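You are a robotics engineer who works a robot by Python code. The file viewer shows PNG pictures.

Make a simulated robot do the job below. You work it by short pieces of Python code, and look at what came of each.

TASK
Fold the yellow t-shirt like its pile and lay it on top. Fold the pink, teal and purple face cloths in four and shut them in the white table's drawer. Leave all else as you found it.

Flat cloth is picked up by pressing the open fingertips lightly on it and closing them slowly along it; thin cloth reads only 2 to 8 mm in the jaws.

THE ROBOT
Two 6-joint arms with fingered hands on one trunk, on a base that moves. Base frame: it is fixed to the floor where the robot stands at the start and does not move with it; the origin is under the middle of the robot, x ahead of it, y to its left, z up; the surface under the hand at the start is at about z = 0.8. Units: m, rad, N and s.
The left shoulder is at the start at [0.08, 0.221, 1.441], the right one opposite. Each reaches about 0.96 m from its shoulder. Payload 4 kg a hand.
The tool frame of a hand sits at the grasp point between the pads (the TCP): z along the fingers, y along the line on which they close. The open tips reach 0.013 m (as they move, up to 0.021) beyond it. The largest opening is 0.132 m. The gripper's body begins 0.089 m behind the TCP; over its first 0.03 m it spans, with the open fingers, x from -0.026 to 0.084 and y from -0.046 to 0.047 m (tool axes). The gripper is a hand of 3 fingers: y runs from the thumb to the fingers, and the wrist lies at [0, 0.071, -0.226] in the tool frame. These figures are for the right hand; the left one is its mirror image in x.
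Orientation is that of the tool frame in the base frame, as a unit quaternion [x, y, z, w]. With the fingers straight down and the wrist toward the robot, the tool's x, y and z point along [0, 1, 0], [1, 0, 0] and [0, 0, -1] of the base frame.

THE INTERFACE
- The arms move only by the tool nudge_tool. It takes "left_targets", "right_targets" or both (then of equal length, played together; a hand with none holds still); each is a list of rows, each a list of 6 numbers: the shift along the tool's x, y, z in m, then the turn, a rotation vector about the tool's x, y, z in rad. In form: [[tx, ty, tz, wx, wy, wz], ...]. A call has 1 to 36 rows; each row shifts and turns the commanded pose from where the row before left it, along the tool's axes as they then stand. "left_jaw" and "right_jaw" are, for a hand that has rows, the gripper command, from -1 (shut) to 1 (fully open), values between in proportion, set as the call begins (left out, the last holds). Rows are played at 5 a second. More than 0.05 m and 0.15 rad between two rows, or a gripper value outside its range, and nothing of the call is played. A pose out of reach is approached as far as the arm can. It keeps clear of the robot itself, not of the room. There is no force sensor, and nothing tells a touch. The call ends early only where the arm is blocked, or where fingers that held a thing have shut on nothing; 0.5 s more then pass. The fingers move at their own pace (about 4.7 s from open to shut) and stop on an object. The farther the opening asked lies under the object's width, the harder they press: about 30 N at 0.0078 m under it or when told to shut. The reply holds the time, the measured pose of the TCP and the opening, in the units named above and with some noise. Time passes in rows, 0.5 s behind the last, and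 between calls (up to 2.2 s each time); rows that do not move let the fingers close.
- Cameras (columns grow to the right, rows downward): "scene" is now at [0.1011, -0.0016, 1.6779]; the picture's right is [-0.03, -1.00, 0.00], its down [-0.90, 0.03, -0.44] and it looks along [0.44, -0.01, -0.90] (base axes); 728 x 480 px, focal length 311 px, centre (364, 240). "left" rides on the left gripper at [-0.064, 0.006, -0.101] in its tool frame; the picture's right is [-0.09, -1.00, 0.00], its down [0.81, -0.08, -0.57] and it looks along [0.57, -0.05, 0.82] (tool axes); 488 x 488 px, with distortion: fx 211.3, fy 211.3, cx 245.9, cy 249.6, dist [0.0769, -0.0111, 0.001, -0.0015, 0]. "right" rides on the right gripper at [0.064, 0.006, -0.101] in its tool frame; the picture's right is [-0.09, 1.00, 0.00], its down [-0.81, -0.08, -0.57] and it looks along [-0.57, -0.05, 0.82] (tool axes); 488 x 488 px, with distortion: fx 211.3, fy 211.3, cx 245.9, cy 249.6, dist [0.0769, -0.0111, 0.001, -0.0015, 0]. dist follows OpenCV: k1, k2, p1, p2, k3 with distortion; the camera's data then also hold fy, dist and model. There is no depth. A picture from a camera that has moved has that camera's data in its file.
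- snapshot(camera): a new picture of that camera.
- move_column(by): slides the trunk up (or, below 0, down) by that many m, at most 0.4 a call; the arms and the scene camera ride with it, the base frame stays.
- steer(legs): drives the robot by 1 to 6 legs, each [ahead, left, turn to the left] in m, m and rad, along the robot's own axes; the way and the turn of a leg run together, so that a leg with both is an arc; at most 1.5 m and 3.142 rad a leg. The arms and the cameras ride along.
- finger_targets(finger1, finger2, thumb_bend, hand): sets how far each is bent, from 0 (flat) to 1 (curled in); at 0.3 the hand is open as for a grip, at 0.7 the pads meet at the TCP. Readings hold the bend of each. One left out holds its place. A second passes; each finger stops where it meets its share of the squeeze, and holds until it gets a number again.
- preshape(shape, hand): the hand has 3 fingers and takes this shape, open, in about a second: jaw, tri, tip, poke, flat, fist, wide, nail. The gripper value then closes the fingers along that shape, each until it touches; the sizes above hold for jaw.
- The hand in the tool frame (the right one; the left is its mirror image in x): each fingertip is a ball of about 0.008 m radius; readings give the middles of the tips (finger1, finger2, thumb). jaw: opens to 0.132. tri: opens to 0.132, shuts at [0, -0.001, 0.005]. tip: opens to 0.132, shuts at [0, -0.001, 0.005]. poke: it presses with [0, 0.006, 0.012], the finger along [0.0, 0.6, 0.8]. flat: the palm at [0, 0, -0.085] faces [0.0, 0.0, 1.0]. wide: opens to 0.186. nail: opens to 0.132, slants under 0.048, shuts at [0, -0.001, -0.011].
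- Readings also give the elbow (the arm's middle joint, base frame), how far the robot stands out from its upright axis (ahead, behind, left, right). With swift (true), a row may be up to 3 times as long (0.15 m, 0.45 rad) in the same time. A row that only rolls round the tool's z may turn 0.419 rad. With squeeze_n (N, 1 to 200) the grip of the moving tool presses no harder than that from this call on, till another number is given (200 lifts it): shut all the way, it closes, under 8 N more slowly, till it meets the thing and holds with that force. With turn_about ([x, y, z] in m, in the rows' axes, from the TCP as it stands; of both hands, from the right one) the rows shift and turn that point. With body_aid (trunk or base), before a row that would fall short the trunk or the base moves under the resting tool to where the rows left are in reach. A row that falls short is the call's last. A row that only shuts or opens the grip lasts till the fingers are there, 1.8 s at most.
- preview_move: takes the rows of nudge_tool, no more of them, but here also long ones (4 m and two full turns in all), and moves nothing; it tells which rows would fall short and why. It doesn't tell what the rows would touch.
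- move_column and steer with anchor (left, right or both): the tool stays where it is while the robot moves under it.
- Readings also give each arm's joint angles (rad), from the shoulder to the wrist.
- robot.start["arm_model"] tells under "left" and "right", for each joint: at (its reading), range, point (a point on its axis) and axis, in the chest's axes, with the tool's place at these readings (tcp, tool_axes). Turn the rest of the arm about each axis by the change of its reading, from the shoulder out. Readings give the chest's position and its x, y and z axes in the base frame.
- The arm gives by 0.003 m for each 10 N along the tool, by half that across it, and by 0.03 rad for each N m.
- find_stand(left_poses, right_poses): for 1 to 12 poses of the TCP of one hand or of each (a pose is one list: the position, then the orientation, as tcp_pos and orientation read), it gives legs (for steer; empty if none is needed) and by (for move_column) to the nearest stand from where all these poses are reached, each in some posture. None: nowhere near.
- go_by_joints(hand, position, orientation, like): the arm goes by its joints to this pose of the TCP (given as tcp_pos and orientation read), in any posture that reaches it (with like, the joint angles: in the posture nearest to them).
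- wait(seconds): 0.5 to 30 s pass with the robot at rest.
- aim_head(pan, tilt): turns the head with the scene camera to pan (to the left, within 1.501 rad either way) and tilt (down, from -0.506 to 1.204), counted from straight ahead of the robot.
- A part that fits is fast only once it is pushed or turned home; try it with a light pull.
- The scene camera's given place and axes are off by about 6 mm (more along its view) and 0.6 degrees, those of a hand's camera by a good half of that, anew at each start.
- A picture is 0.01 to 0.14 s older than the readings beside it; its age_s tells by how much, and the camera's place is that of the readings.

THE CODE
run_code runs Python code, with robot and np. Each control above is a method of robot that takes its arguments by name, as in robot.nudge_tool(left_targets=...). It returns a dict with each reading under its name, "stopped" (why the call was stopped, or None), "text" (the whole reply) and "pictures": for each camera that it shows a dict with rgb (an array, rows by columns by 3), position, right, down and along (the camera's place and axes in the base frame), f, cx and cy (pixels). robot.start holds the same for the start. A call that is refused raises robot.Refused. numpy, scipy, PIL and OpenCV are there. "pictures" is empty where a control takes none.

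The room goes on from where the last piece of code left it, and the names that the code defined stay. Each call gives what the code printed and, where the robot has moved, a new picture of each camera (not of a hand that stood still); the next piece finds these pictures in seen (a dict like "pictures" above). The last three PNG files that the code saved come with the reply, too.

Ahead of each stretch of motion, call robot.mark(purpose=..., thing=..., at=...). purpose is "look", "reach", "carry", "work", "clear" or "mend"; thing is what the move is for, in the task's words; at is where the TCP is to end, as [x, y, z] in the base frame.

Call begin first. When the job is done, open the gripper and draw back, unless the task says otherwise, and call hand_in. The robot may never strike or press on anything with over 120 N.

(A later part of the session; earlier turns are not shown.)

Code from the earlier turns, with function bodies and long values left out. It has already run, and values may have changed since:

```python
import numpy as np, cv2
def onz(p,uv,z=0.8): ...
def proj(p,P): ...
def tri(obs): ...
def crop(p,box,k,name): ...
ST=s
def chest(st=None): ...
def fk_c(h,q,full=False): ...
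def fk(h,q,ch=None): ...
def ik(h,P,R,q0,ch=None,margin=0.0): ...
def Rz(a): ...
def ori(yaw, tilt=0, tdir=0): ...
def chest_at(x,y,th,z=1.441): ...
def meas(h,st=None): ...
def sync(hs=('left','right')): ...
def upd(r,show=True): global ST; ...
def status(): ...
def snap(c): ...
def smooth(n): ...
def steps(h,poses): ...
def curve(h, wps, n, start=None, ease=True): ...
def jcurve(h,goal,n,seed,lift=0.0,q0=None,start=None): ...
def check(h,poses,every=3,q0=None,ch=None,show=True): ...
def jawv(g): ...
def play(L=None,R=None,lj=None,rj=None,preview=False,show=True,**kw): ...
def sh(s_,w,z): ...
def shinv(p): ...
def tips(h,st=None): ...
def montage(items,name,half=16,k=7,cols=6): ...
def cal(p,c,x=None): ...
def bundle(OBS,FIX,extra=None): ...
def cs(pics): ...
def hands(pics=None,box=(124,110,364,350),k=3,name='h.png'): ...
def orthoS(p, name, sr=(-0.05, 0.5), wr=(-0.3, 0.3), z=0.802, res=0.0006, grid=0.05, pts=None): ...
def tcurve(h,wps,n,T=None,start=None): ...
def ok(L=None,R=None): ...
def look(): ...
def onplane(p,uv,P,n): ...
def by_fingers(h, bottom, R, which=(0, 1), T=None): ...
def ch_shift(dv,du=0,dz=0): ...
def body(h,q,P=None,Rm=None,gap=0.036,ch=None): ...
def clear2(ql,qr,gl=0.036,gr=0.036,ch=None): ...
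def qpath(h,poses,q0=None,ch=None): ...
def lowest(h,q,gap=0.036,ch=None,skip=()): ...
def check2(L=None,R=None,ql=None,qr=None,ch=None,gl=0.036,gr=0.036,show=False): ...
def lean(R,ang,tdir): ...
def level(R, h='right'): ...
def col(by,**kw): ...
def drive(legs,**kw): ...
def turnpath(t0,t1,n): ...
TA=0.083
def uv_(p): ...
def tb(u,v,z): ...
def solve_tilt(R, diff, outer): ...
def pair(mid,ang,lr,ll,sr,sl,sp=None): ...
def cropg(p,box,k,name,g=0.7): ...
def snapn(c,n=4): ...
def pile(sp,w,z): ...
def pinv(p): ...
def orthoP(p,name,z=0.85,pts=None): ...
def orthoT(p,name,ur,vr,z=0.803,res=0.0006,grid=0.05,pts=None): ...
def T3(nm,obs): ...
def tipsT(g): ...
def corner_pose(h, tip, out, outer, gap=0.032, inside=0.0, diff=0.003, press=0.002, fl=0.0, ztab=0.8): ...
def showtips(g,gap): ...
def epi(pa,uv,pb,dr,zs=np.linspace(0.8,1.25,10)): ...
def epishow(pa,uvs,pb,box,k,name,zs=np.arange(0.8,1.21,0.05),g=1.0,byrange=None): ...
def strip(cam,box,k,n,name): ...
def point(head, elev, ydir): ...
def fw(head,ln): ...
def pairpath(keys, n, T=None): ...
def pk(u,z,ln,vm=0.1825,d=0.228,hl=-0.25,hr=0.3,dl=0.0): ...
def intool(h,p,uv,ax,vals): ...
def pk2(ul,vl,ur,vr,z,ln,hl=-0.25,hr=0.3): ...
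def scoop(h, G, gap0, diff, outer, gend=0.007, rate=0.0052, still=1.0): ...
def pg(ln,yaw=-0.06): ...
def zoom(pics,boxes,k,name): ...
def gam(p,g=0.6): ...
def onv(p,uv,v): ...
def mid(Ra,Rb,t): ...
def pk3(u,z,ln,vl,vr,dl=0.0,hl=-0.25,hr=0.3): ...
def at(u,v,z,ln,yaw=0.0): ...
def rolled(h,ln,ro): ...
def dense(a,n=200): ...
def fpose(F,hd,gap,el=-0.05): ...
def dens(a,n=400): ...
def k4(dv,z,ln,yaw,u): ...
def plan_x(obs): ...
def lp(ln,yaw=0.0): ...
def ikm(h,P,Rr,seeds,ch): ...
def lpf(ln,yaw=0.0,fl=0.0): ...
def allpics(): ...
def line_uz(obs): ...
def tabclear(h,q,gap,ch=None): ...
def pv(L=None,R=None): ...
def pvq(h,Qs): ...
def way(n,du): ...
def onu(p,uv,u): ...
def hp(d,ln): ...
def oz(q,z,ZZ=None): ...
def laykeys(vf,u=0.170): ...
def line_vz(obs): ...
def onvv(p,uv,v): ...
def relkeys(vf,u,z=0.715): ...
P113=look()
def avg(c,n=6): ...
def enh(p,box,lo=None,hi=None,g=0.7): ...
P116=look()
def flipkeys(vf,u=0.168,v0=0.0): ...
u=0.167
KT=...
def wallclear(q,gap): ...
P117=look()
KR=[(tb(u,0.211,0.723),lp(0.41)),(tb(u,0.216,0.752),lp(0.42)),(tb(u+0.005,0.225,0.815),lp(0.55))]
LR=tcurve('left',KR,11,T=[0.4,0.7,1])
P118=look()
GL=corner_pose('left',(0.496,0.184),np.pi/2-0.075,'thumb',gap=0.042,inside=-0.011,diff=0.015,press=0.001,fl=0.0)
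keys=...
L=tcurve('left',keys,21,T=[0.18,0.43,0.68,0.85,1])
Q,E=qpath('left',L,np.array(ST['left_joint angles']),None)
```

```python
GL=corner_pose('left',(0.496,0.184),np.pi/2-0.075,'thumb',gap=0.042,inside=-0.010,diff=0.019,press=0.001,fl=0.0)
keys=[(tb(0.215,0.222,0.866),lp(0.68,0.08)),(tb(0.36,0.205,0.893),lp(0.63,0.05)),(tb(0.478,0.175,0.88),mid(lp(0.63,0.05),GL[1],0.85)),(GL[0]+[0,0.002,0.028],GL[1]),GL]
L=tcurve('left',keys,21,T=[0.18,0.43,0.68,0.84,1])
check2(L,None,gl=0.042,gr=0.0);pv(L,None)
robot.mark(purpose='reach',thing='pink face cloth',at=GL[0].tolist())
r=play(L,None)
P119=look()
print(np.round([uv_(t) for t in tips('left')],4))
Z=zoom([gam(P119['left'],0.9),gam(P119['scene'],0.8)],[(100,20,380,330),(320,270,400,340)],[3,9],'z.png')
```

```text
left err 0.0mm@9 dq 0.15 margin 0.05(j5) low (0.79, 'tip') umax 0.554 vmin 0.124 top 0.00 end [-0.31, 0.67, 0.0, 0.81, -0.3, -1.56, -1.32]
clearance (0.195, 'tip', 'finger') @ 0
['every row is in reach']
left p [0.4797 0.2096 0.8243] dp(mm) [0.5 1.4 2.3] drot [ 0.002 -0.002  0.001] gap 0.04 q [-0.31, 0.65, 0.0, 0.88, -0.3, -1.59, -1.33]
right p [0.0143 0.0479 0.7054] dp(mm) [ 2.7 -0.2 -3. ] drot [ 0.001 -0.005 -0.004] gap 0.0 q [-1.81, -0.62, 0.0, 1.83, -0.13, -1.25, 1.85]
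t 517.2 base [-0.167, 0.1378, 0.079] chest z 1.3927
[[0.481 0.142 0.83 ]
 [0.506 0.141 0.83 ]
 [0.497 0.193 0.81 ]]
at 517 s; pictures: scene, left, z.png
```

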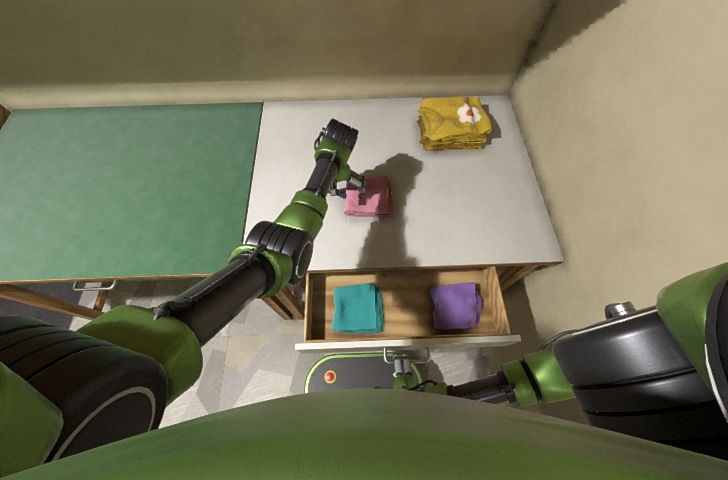

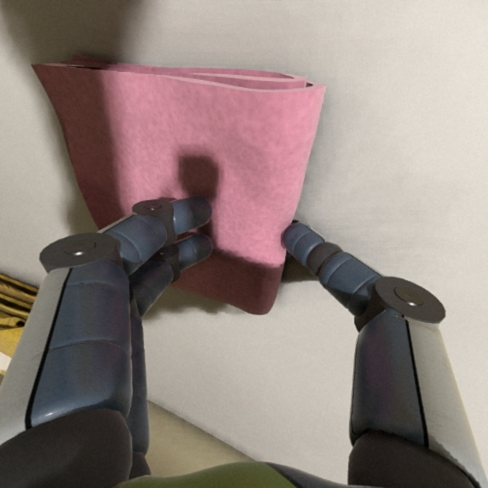

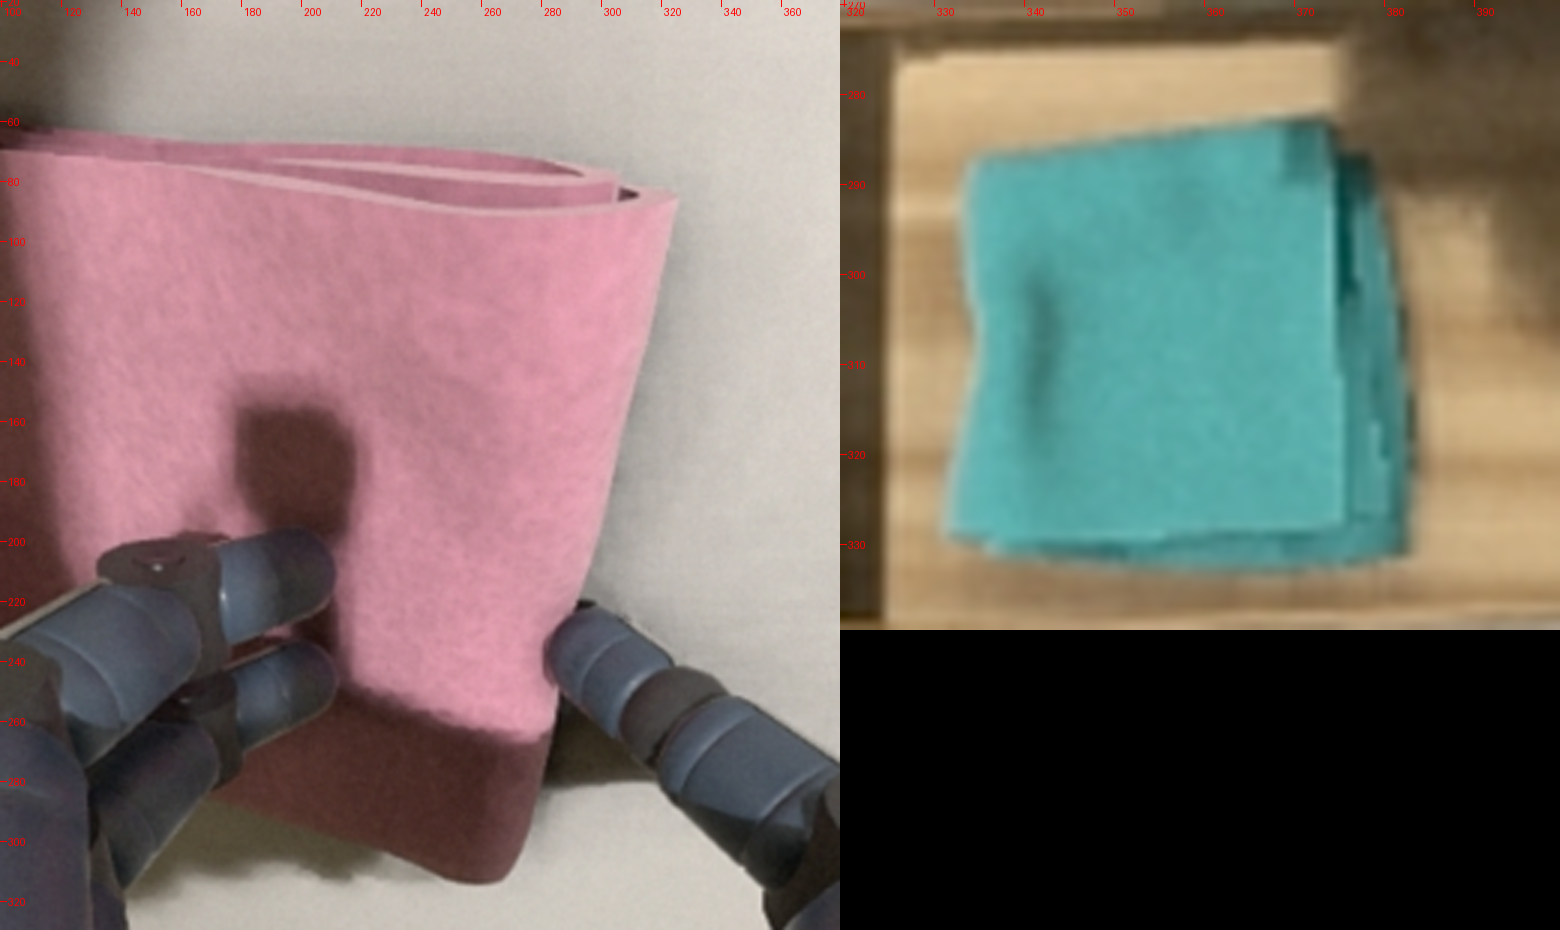

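```python
rows=scoop('left',GL,0.041,0.017,'thumb',gend=0.018);rows+=[rows[-1]]*3
pl,Rl=rows[-1]
up=curve('left',[(pl+Rz(TA)@np.array([0,-0.004,0.04]),Rl)],4,start=rows[-1])
pv(rows+up,None);print(np.round(Rz(-TA)@Rl,2),[round(float(uv_(x[0])[2]),4) for x in rows])
r=play(rows,None,lj=0.0)
robot.mark(purpose='carry',thing='pink face cloth',at=tb(0.168,0.05,0.72).tolist())
r=play(up,None)
P120=look()
print(ST['left_fingertips'])
Z=zoom([gam(P120['left'],0.9)],[(100,20,400,340)],[3],'z.png')
```

```text
['every row is in reach']
[[ 1.   -0.06 -0.04]
 [-0.07 -0.86 -0.51]
 [ 0.    0.51 -0.86]] [0.82, 0.82, 0.82, 0.82, 0.82, 0.82, 0.82, 0.82]
left p [0.4799 0.1973 0.8217] dp(mm) [0.6 0.2 1.9] drot [-0.002 -0.008  0.   ] gap 0.0061 q [-0.27, 0.62, 0.0, 0.89, -0.16, -1.54, -1.36]
right p [0.0143 0.0479 0.7054] dp(mm) [ 2.7 -0.2 -3. ] drot [ 0.002 -0.006 -0.005] gap 0.0 q [-1.81, -0.62, 0.0, 1.83, -0.13, -1.25, 1.85]
t 519.4 base [-0.167, 0.1377, 0.079] chest z 1.3927
left p [0.48   0.1937 0.86  ] dp(mm) [0.4 0.6 0.2] drot [-0.001 -0.006 -0.   ] gap 0.0068 q [-0.28, 0.61, 0.0, 1.03, -0.16, -1.66, -1.37]
right p [0.0143 0.0479 0.7054] dp(mm) [ 2.7 -0.2 -3. ] drot [ 0.002 -0.006 -0.005] gap 0.0 q [-1.81, -0.62, 0.0, 1.84, -0.13, -1.25, 1.86]
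t 520.8 base [-0.167, 0.1378, 0.079] chest z 1.3926
[[-0.013, 0.0081, 0.0051], [0.0128, 0.008, 0.0045], [-0.0003, -0.0132, 0.0015]]
at 521 s; pictures: scene, left, z.png
```

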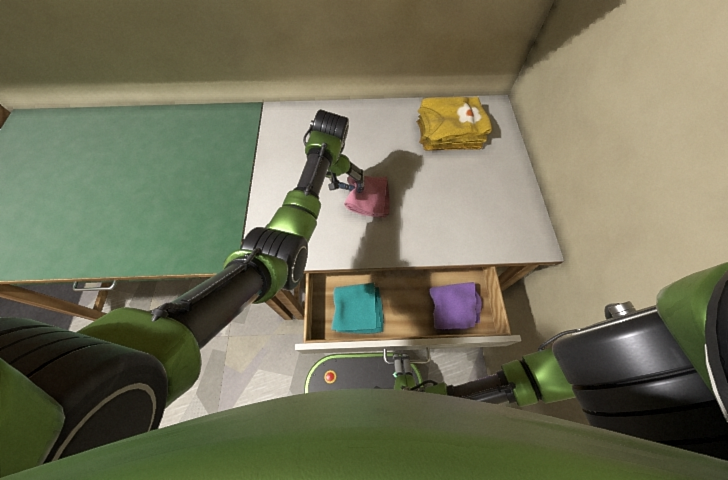

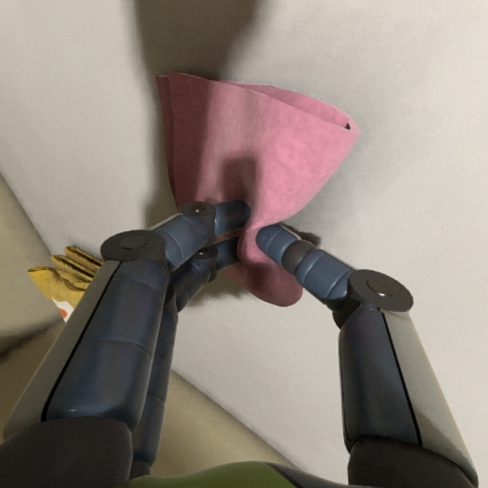

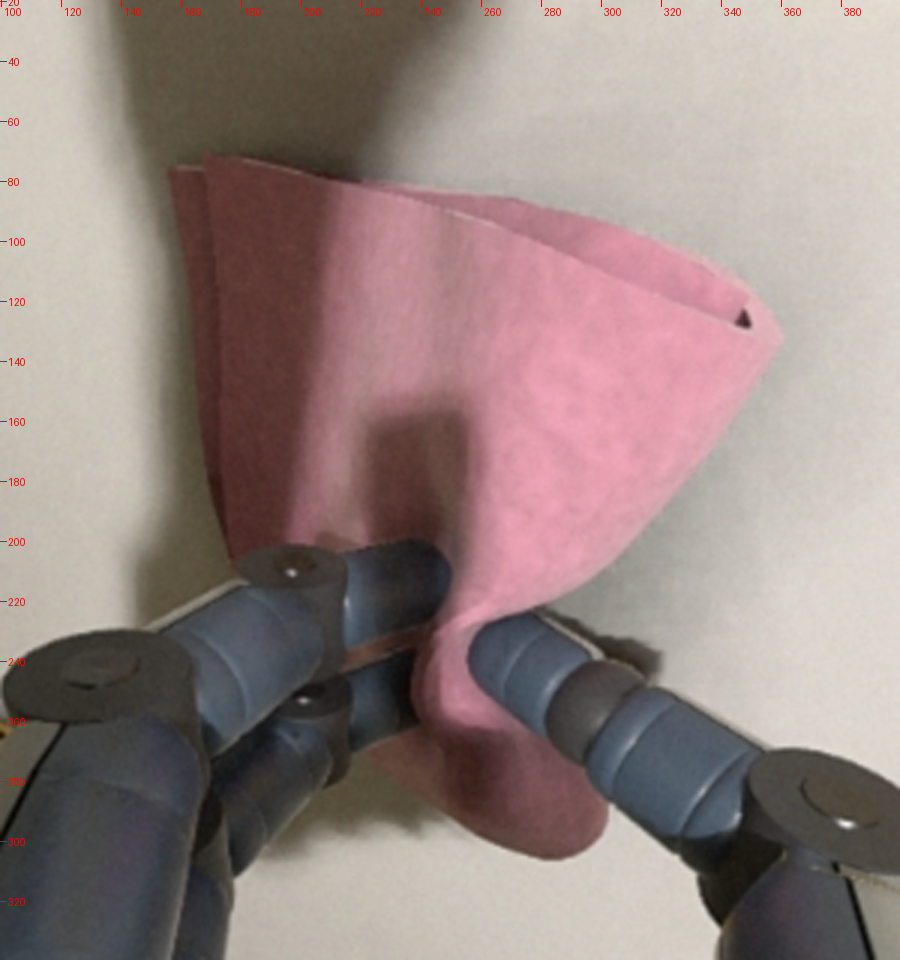

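```python
K0=(tb(0.168,-0.03,0.885),lp(0.78,0.05))
keys=[(tb(0.455,0.15,0.925),lp(0.75,0.15)),(tb(0.33,0.10,0.95),lp(0.92,0.35)),(tb(0.195,0.02,0.932),lp(0.9,0.28)),K0]
L=tcurve('left',keys,22,T=[0.22,0.47,0.76,1])
ql_,_=check2(L,None,gl=0.007,gr=0.0);pv(L,None)
print(np.linalg.norm(steps('left',L)[:,:3],axis=1).round(3))
Q,E=qpath('left',L,np.array(ST['left_joint angles']),None)
assert Q[:,5].min()>-1.995 and E.max()<0.001
r=play(L,None)
P121=look()
Z=zoom([gam(P121['scene'],0.7),gam(P121['left'],0.7),gam(P121['right'],0.7)],[(380,250,500,350),(150,30,450,330),(330,100,488,400)],[6,2,2],'z.png')
```

```text
left err 0.0mm@12 dq 0.12 margin 0.09(j5) low (0.845, 'tip') umax 0.555 vmin -0.050 top 0.00 end [-0.89, 0.01, 0.0, 1.9, 0.05, -1.84, -0.61]
clearance (0.132, 'cam', 'wrist') @ 20
['every row is in reach']
[0.003 0.01  0.017 0.019 0.018 0.017 0.024 0.03  0.033 0.032 0.03  0.032
 0.033 0.031 0.027 0.02  0.017 0.017 0.017 0.014 0.008 0.003]
left p [ 0.1706 -0.0163  0.8837] dp(mm) [ 0.7 -0.3 -1.3] drot [-0.001 -0.006  0.006] gap 0.0072 q [-0.9, 0.0, 0.0, 1.9, 0.04, -1.83, -0.6]
right p [0.0142 0.0478 0.7054] dp(mm) [ 2.6 -0.3 -3. ] drot [ 0.001 -0.005 -0.004] gap 0.0 q [-1.8, -0.62, 0.0, 1.84, -0.13, -1.25, 1.85]
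t 525.6 base [-0.167, 0.1377, 0.079] chest z 1.3927
at 526 s; pictures: scene, left, z.png
```

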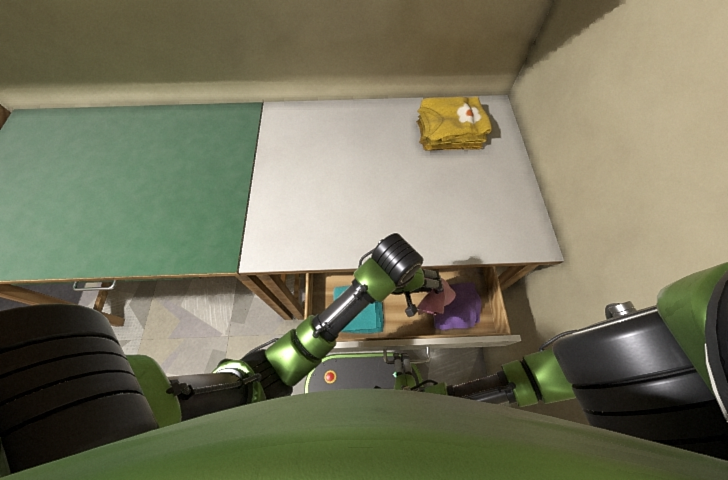

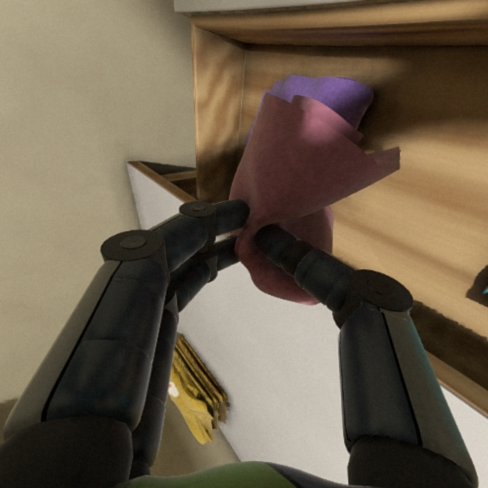

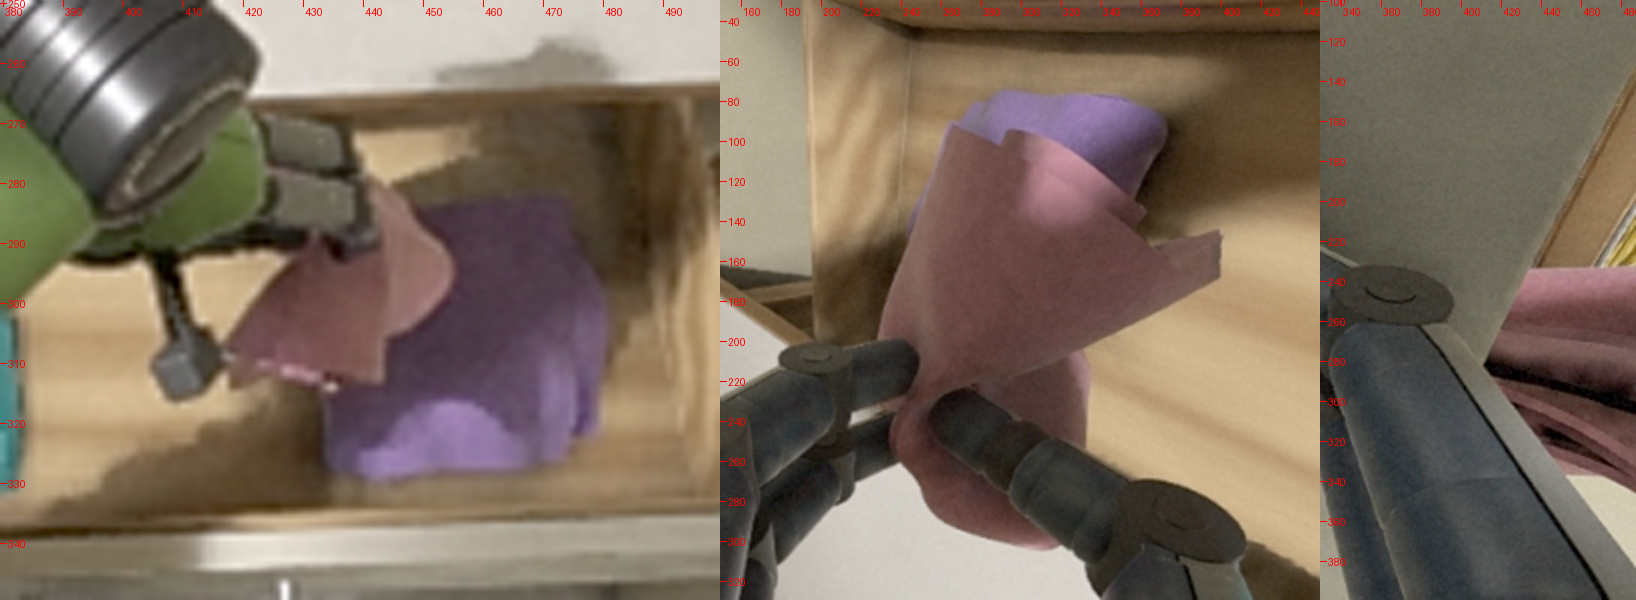

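```python
Ar=avg('right',4);As=avg('scene',4);Al=avg('left',4)
br,bs,bl=(400,200,488,380),(405,270,465,325),(250,85,410,185)
Z=zoom([enh(Ar,br),enh(As,bs),enh(Al,bl)],[br,bs,bl],[5,9,4],'z.png')
```

```text
at 527 s; pictures: z.png
```

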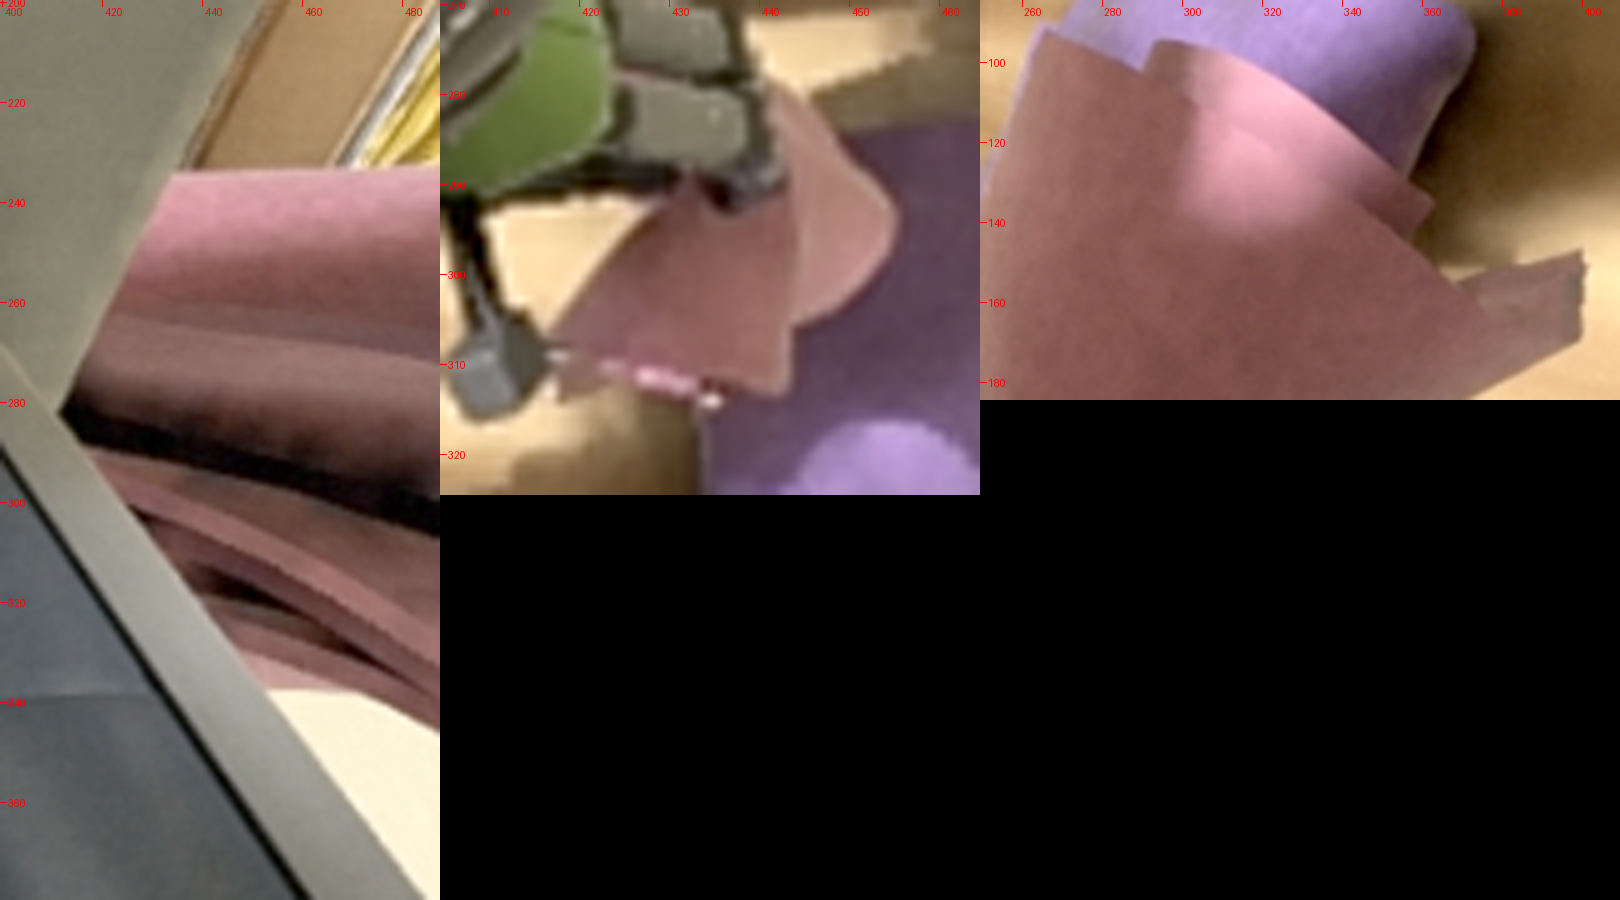

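```python
p_=uv_(meas('left')[0]);print(p_)
for nm,ob in [('bottom-layer near corner',[Z(558,400),Z(1583,254)]),('spine near',[Z(548,352),Z(1581,338)]),('top edge',[Z(788,392),Z(1043,30)])]:
    X=T3(nm,ob)
for q in [(170,175),(120,315),(75,405),(110,470),(265,690),(435,170),(435,730)]:
    print(q,[onu(*Z(*q),u)[1:].round(3).tolist() for u in (0.115,0.14,0.2)])
print([oz(q,z) for q,z in [((897,215),0.82),((897,215),0.79),((897,215),0.77),((795,325),0.79),((775,85),0.80)]])
print([oz((1583,254),z) for z in (0.8,0.78,0.76)],[oz((1433,205),z) for z in (0.82,0.8,0.78,0.76)])
```

```text
[ 0.169 -0.03   0.884]
bottom-layer near corner [ 0.128 -0.007  0.773] [[-0.4, 0.1], [-2.1, -0.0]]
spine near [0.119 0.015 0.88 ] [[-1.1, -0.3], [-8.3, -5.3]]
top edge [ 0.109 -0.056  0.859] [[-0.1, 0.4], [-1.0, 2.1]]
(170, 175) [[0.023, 0.774], [0.011, 0.774], [-0.02, 0.773]]
(120, 315) [[0.001, 0.776], [-0.015, 0.776], [-0.054, 0.776]]
(75, 405) [[-0.017, 0.775], [-0.036, 0.776], [-0.081, 0.776]]
(110, 470) [[-0.026, 0.782], [-0.046, 0.783], [-0.095, 0.786]]
(265, 690) [[-0.056, 0.808], [-0.08, 0.814], [-0.139, 0.826]]
(435, 170) [[0.031, 0.794], [0.019, 0.797], [-0.009, 0.804]]
(435, 730) [[-0.049, 0.823], [-0.073, 0.83], [-0.13, 0.848]]
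[[0.17, -0.107, 0.82], [0.178, -0.116, 0.79], [0.184, -0.123, 0.77], [0.145, -0.08, 0.79], [0.218, -0.082, 0.8]]
[[0.124, -0.001, 0.8], [0.127, -0.005, 0.78], [0.129, -0.009, 0.76]] [[0.12, -0.016, 0.82], [0.122, -0.023, 0.8], [0.125, -0.03, 0.78], [0.127, -0.037, 0.76]]
at 527 s; pictures: none, as the robot has not moved
```

```python
u=0.167
KP=[(tb(u,-0.029,0.818),lp(0.74,0.03)),(tb(u,-0.003,0.787),lp(0.71)),(tb(u,0.035,0.753),lp(0.68)),(tb(u,0.064,0.723),lp(0.65))]
L=curve('left',KP,16)
check2(L,None,gl=0.007,gr=0.0);pv(L,None)
Q,E=qpath('left',L,np.array(ST['left_joint angles']),None);print(wallclear(Q[-1],0.007))
robot.mark(purpose='carry',thing='pink face cloth',at=KP[-1][0].tolist())
r=play(L,None)
P122=look()
Z=zoom([gam(P122['scene'],0.7),gam(P122['left'],0.6)],[(330,250,490,350),(30,0,460,330)],[5,2],'z.png')
```

```text
left err 0.0mm@15 dq 0.04 margin 0.18(j5) low (0.704, 'tip') umax 0.225 vmin -0.050 top 0.00 end [-0.75, -0.11, 0.0, 1.59, -0.03, -1.51, -0.81]
clearance (0.09, 'cam', 'finger') @ 13
['every row is in reach']
(0.029, 'front', 'cam')
left p [0.162  0.0776 0.7219] dp(mm) [ 0.9 -0.  -1.1] drot [ 0.    -0.003  0.002] gap 0.0072 q [-0.76, -0.12, 0.0, 1.59, -0.04, -1.5, -0.8]
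right p [0.0141 0.0479 0.7054] dp(mm) [ 2.5 -0.2 -3. ] drot [ 0.001 -0.005 -0.004] gap 0.0 q [-1.8, -0.62, 0.0, 1.84, -0.13, -1.25, 1.85]
t 530.2 base [-0.167, 0.1377, 0.079] chest z 1.3927
at 530 s; pictures: scene, left, z.png
```

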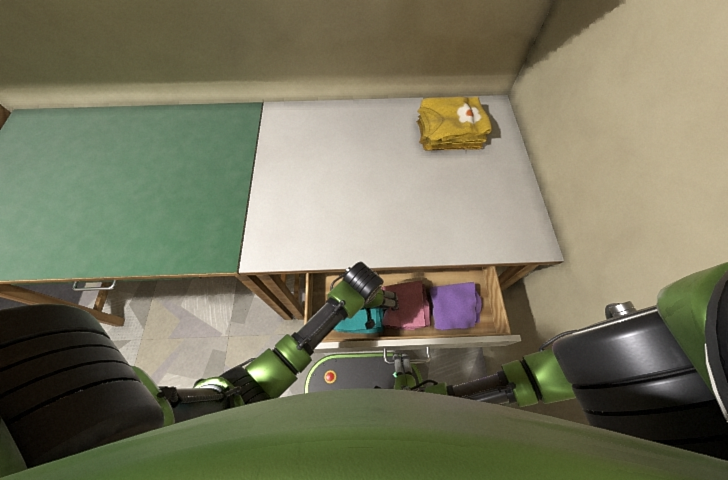

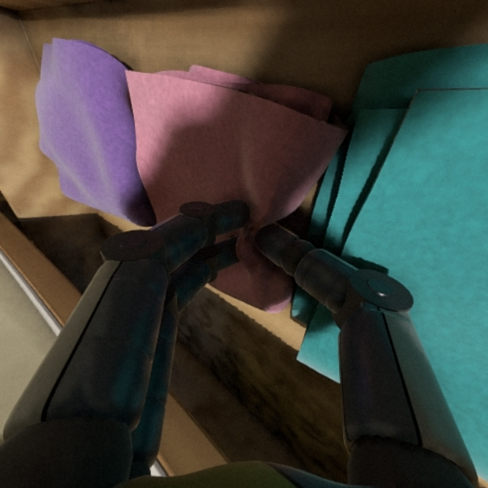

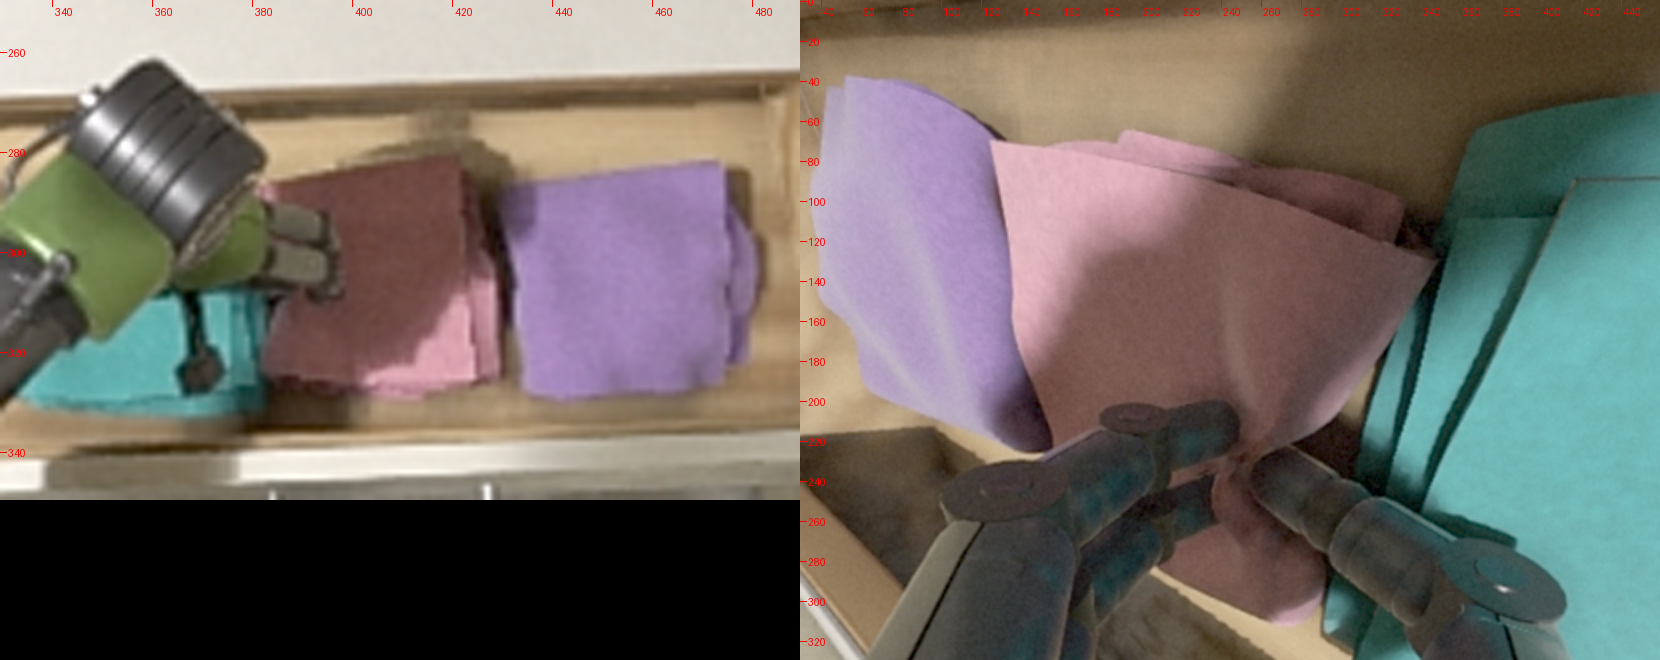

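```python
As=avg('scene',6);Al=avg('left',6)
bs,bl=(375,295,440,335),(115,50,360,140)
Z=zoom([enh(Al,bl)],[bl],[6],'z.png');Z2=zoom([enh(As,bs)],[bs],[16],'z2.png')
for q in [(520,100),(490,135),(290,140),(65,130),(1330,290),(1440,480)]: print(q,[oz(q,z) for z in (0.692,0.705,0.72)])
```

```text
(520, 100) [[0.098, -0.002, 0.692], [0.099, 0.012, 0.705], [0.1, 0.028, 0.72]]
(490, 135) [[0.1, -0.006, 0.692], [0.101, 0.008, 0.705], [0.102, 0.024, 0.72]]
(290, 140) [[0.102, -0.037, 0.692], [0.103, -0.02, 0.705], [0.103, 0.001, 0.72]]
(65, 130) [[0.104, -0.081, 0.692], [0.104, -0.058, 0.705], [0.105, -0.032, 0.72]]
(1330, 290) [[0.105, 0.079, 0.692], [0.106, 0.084, 0.705], [0.106, 0.089, 0.72]]
(1440, 480) [[0.115, 0.091, 0.692], [0.114, 0.094, 0.705], [0.113, 0.097, 0.72]]
at 530 s; pictures: z.png, z2.png
```

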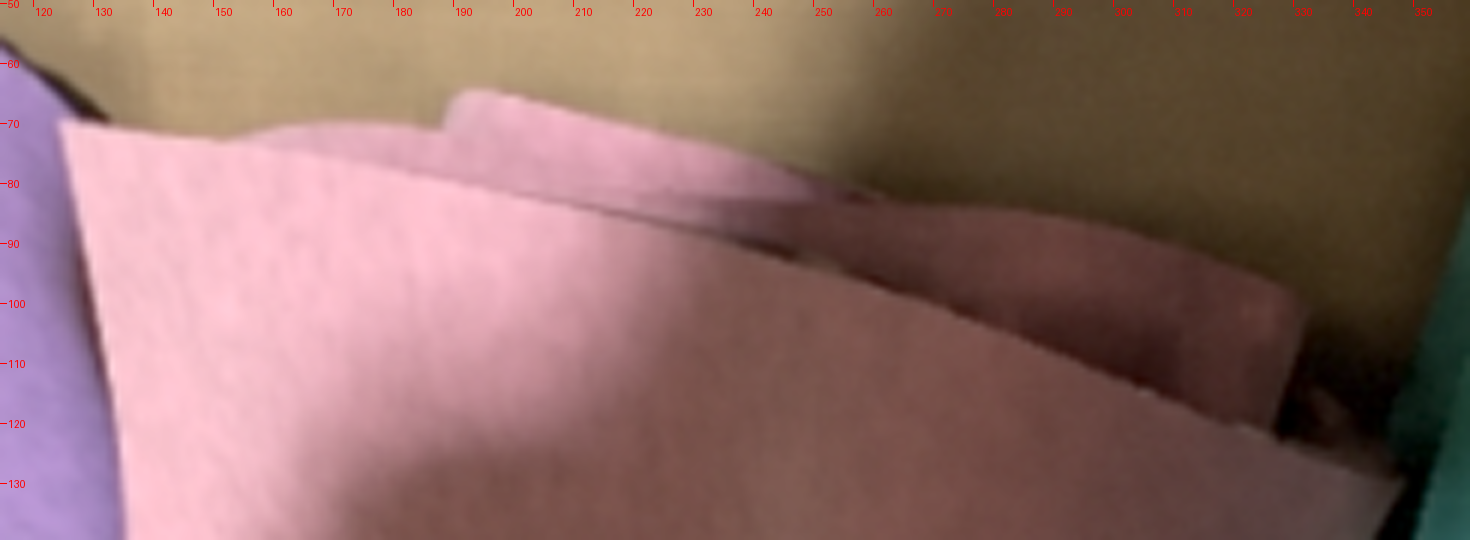

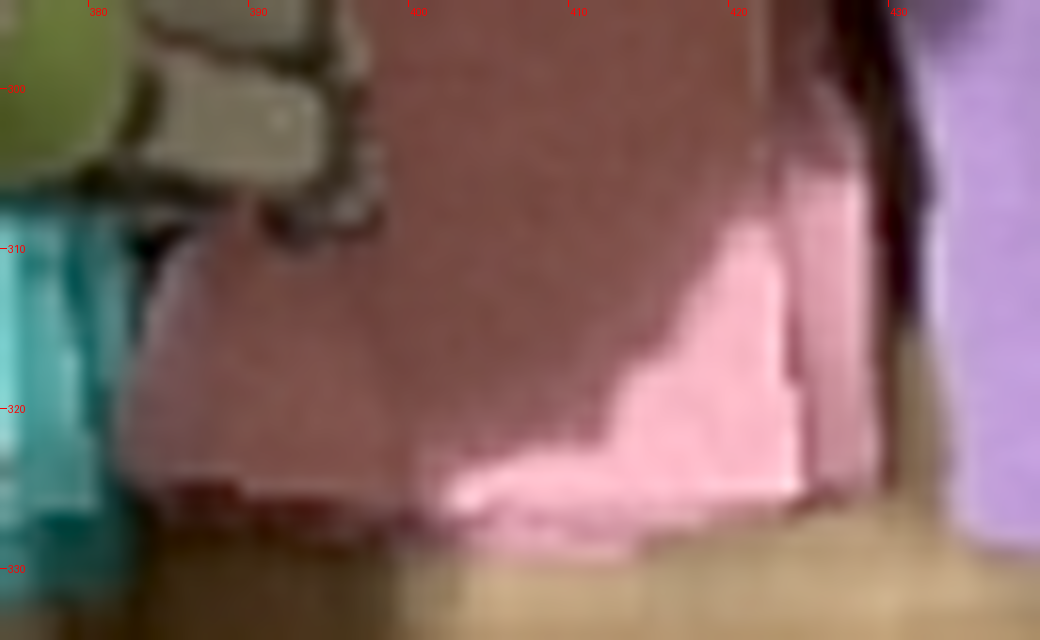

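```python
T3('top corner',[Z(62,120),Z2(803,497)]);T3('low layer end',[Z(460,92),Z2(642,555)]);T3('spine corner',[Z(1400,483),Z2(115,470)])
Z3=zoom([enh(Al,(20,20,200,240))],[(20,20,200,240)],[4],'z3.png')
```

```text
top corner [ 0.105 -0.035  0.719] [[-0.0, 2.2], [-0.0, 0.3]]
low layer end [ 0.099 -0.009  0.694] [[-0.7, 3.7], [-0.1, 0.6]]
spine corner [0.117 0.088 0.696] [[-4.0, 4.1], [-0.3, 0.6]]
at 530 s; pictures: z3.png
```

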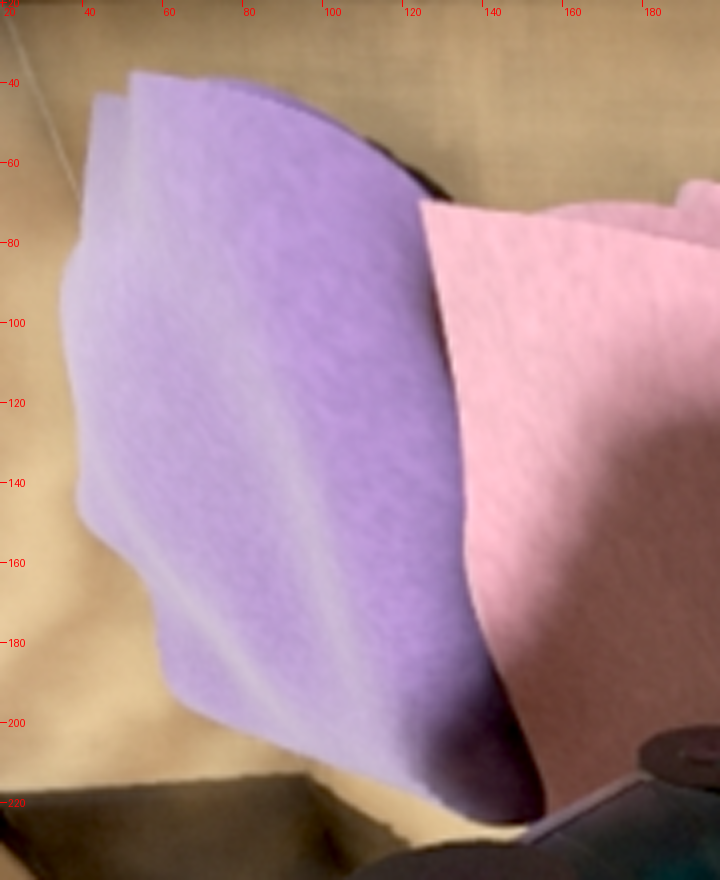

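```python
bs=(425,275,490,335)
Z4=zoom([enh(As,bs)],[bs],[14],'z.png')
As2=dict(P119['scene']);Z5=zoom([enh(P113['left'],(125,50,295,245)),enh(P118['left'],(25,40,135,180)),enh(P116['left'],(215,60,355,200))],[(125,50,295,245),(25,40,135,180),(215,60,355,200)],[3,5,4],'z2.png')
```

```text
at 530 s; pictures: z.png, z2.png
```

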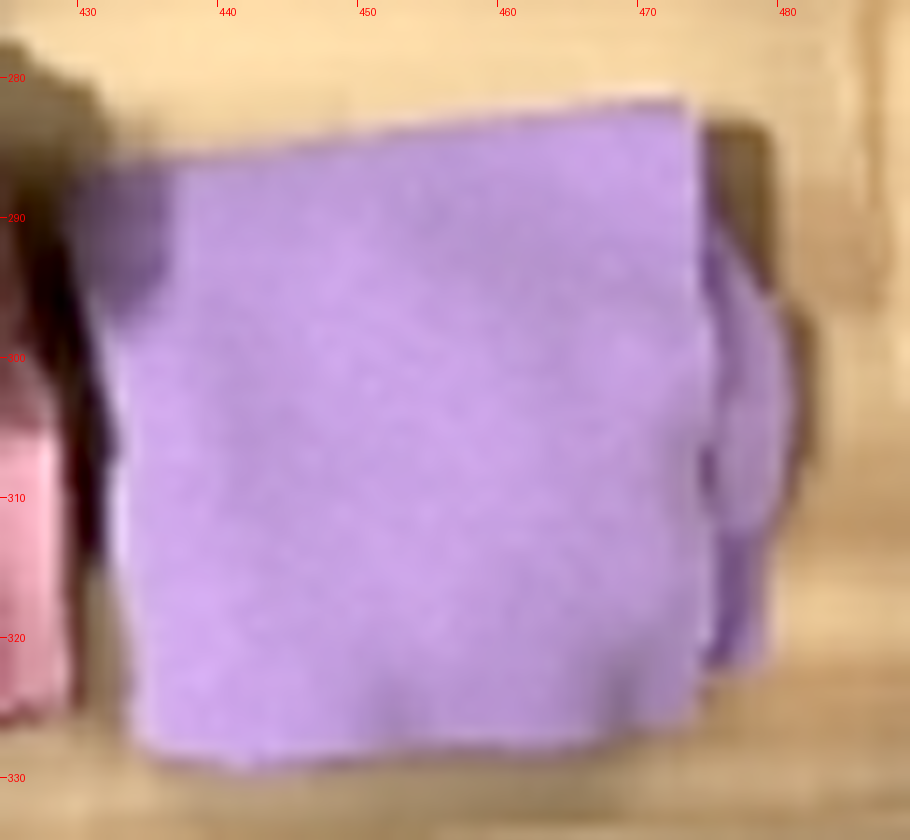

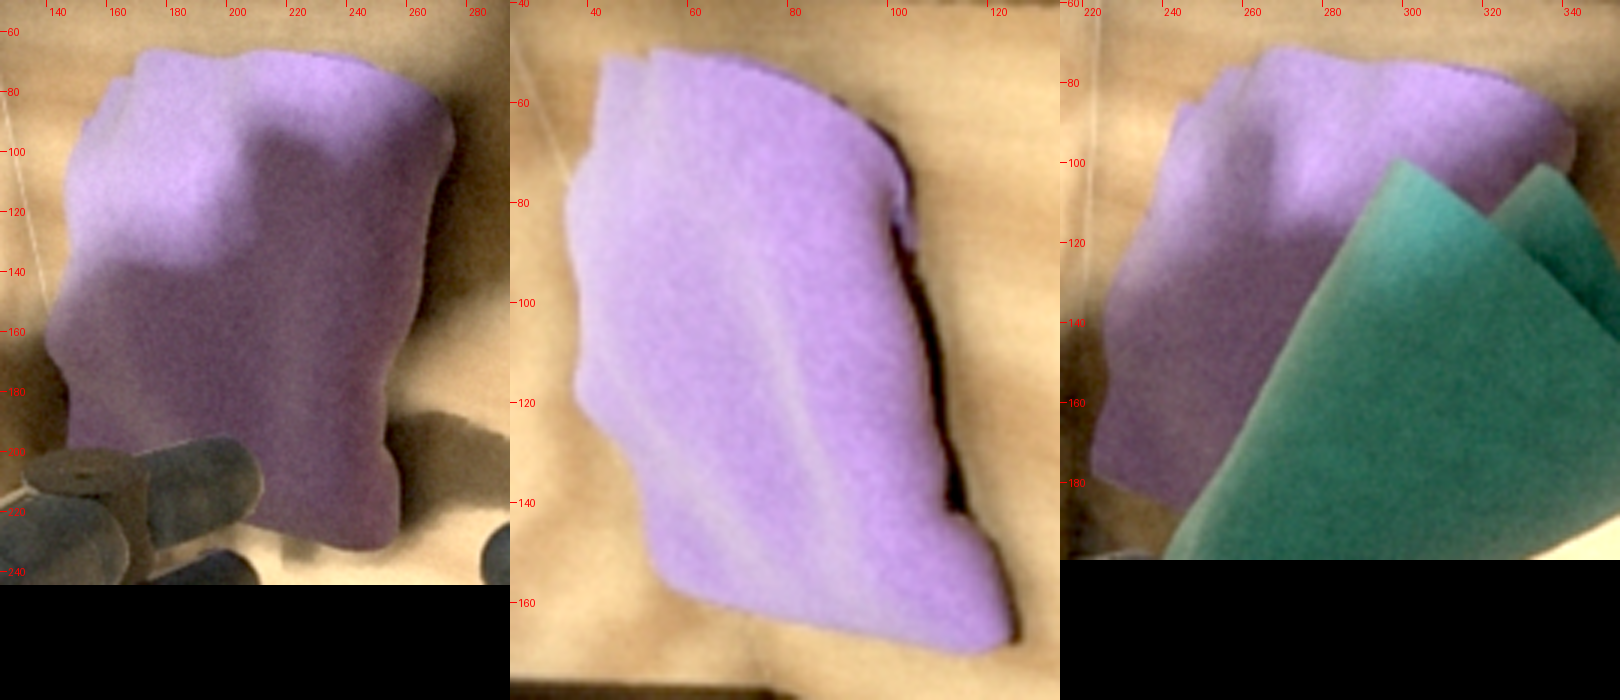

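```python
T3('top corner',[Z3(132,73),Z5(650,52),Z4(697,728)])
T3('third corner',[Z3(95,95),Z5(603,58),Z4(768,672)])
T3('far right top',[Z5(665,585),Z3(172,697),Z4(690,103)])
# silhouette of the near edge seen from the left camera, matched with the scene's near edge
ES=dens(np.array([Z4(*p)[1] for p in [(697,728),(620,742),(540,752),(450,750),(380,755),(300,765),(220,768),(145,755)]]))
for o in [Z5(*p) for p in [(150,50),(190,58),(230,53),(280,52),(330,60),(370,78),(410,100),(440,125)]]:
    best=min((sum(np.abs(e).sum() for e in tri([o,(As,s)])[1]),i) for i,s in enumerate(ES))
    X,e=tri([o,(As,ES[best[1]])]);print(np.round(uv_(X),3),round(best[0],1))
print(uv_(np.array(P113['left']['position'])),uv_(np.array(P118['left']['position'])),uv_(np.array(Al['position'])))
```

```text
top corner [ 0.094 -0.185  0.69 ] [[6.0, 10.1], [-3.3, 2.4], [-0.3, 3.3]]
third corner [ 0.1   -0.2    0.695] [[4.7, 11.3], [-1.8, 5.3], [-0.2, 4.8]]
far right top [ 0.226 -0.197  0.73 ] [[-0.6, 0.2], [1.4, 1.9], [0.3, 0.8]]
[ 0.096 -0.149  0.713] 0.0
[ 0.097 -0.136  0.712] 0.0
[ 0.096 -0.117  0.719] 0.0
[ 0.095 -0.102  0.718] 0.0
[ 0.095 -0.092  0.712] 0.1
[ 0.097 -0.087  0.702] 0.0
[ 0.1   -0.082  0.689] 0.0
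[ 0.103 -0.081  0.672] 0.0
[0.108 0.021 0.878] [0.113 0.271 0.903] [0.107 0.117 0.805]
at 530 s; pictures: none, as the robot has not moved
```

```python
KP=[(tb(u,0.068,0.742),lp(0.66)),(tb(u,0.082,0.745),lp(0.66)),(tb(u,0.09,0.731),lp(0.66))]
L=curve('left',KP,8)
robot.mark(purpose='work',thing='pink face cloth',at=KP[-1][0].tolist())
r=play(L,None)
As=avg('scene',5);Al=avg('left',5)
bs,bl=(360,275,445,335),(90,30,400,160)
Z=zoom([enh(Al,bl)],[bl],[5],'z.png');Z2=zoom([enh(As,bs)],[bs],[12],'z2.png')
```

```text
left p [0.1594 0.104  0.7303] dp(mm) [ 0.4  0.5 -0.7] drot [0.001 0.    0.004] gap 0.0072 q [-0.7, -0.18, 0.0, 1.67, -0.03, -1.52, -0.87]
right p [0.0141 0.0479 0.7054] dp(mm) [ 2.5 -0.2 -3. ] drot [ 0.001 -0.005 -0.004] gap 0.0 q [-1.8, -0.62, 0.0, 1.84, -0.13, -1.25, 1.85]
t 532.1 base [-0.167, 0.1377, 0.079] chest z 1.3927
at 532 s; pictures: scene, left, z.png, z2.png
```

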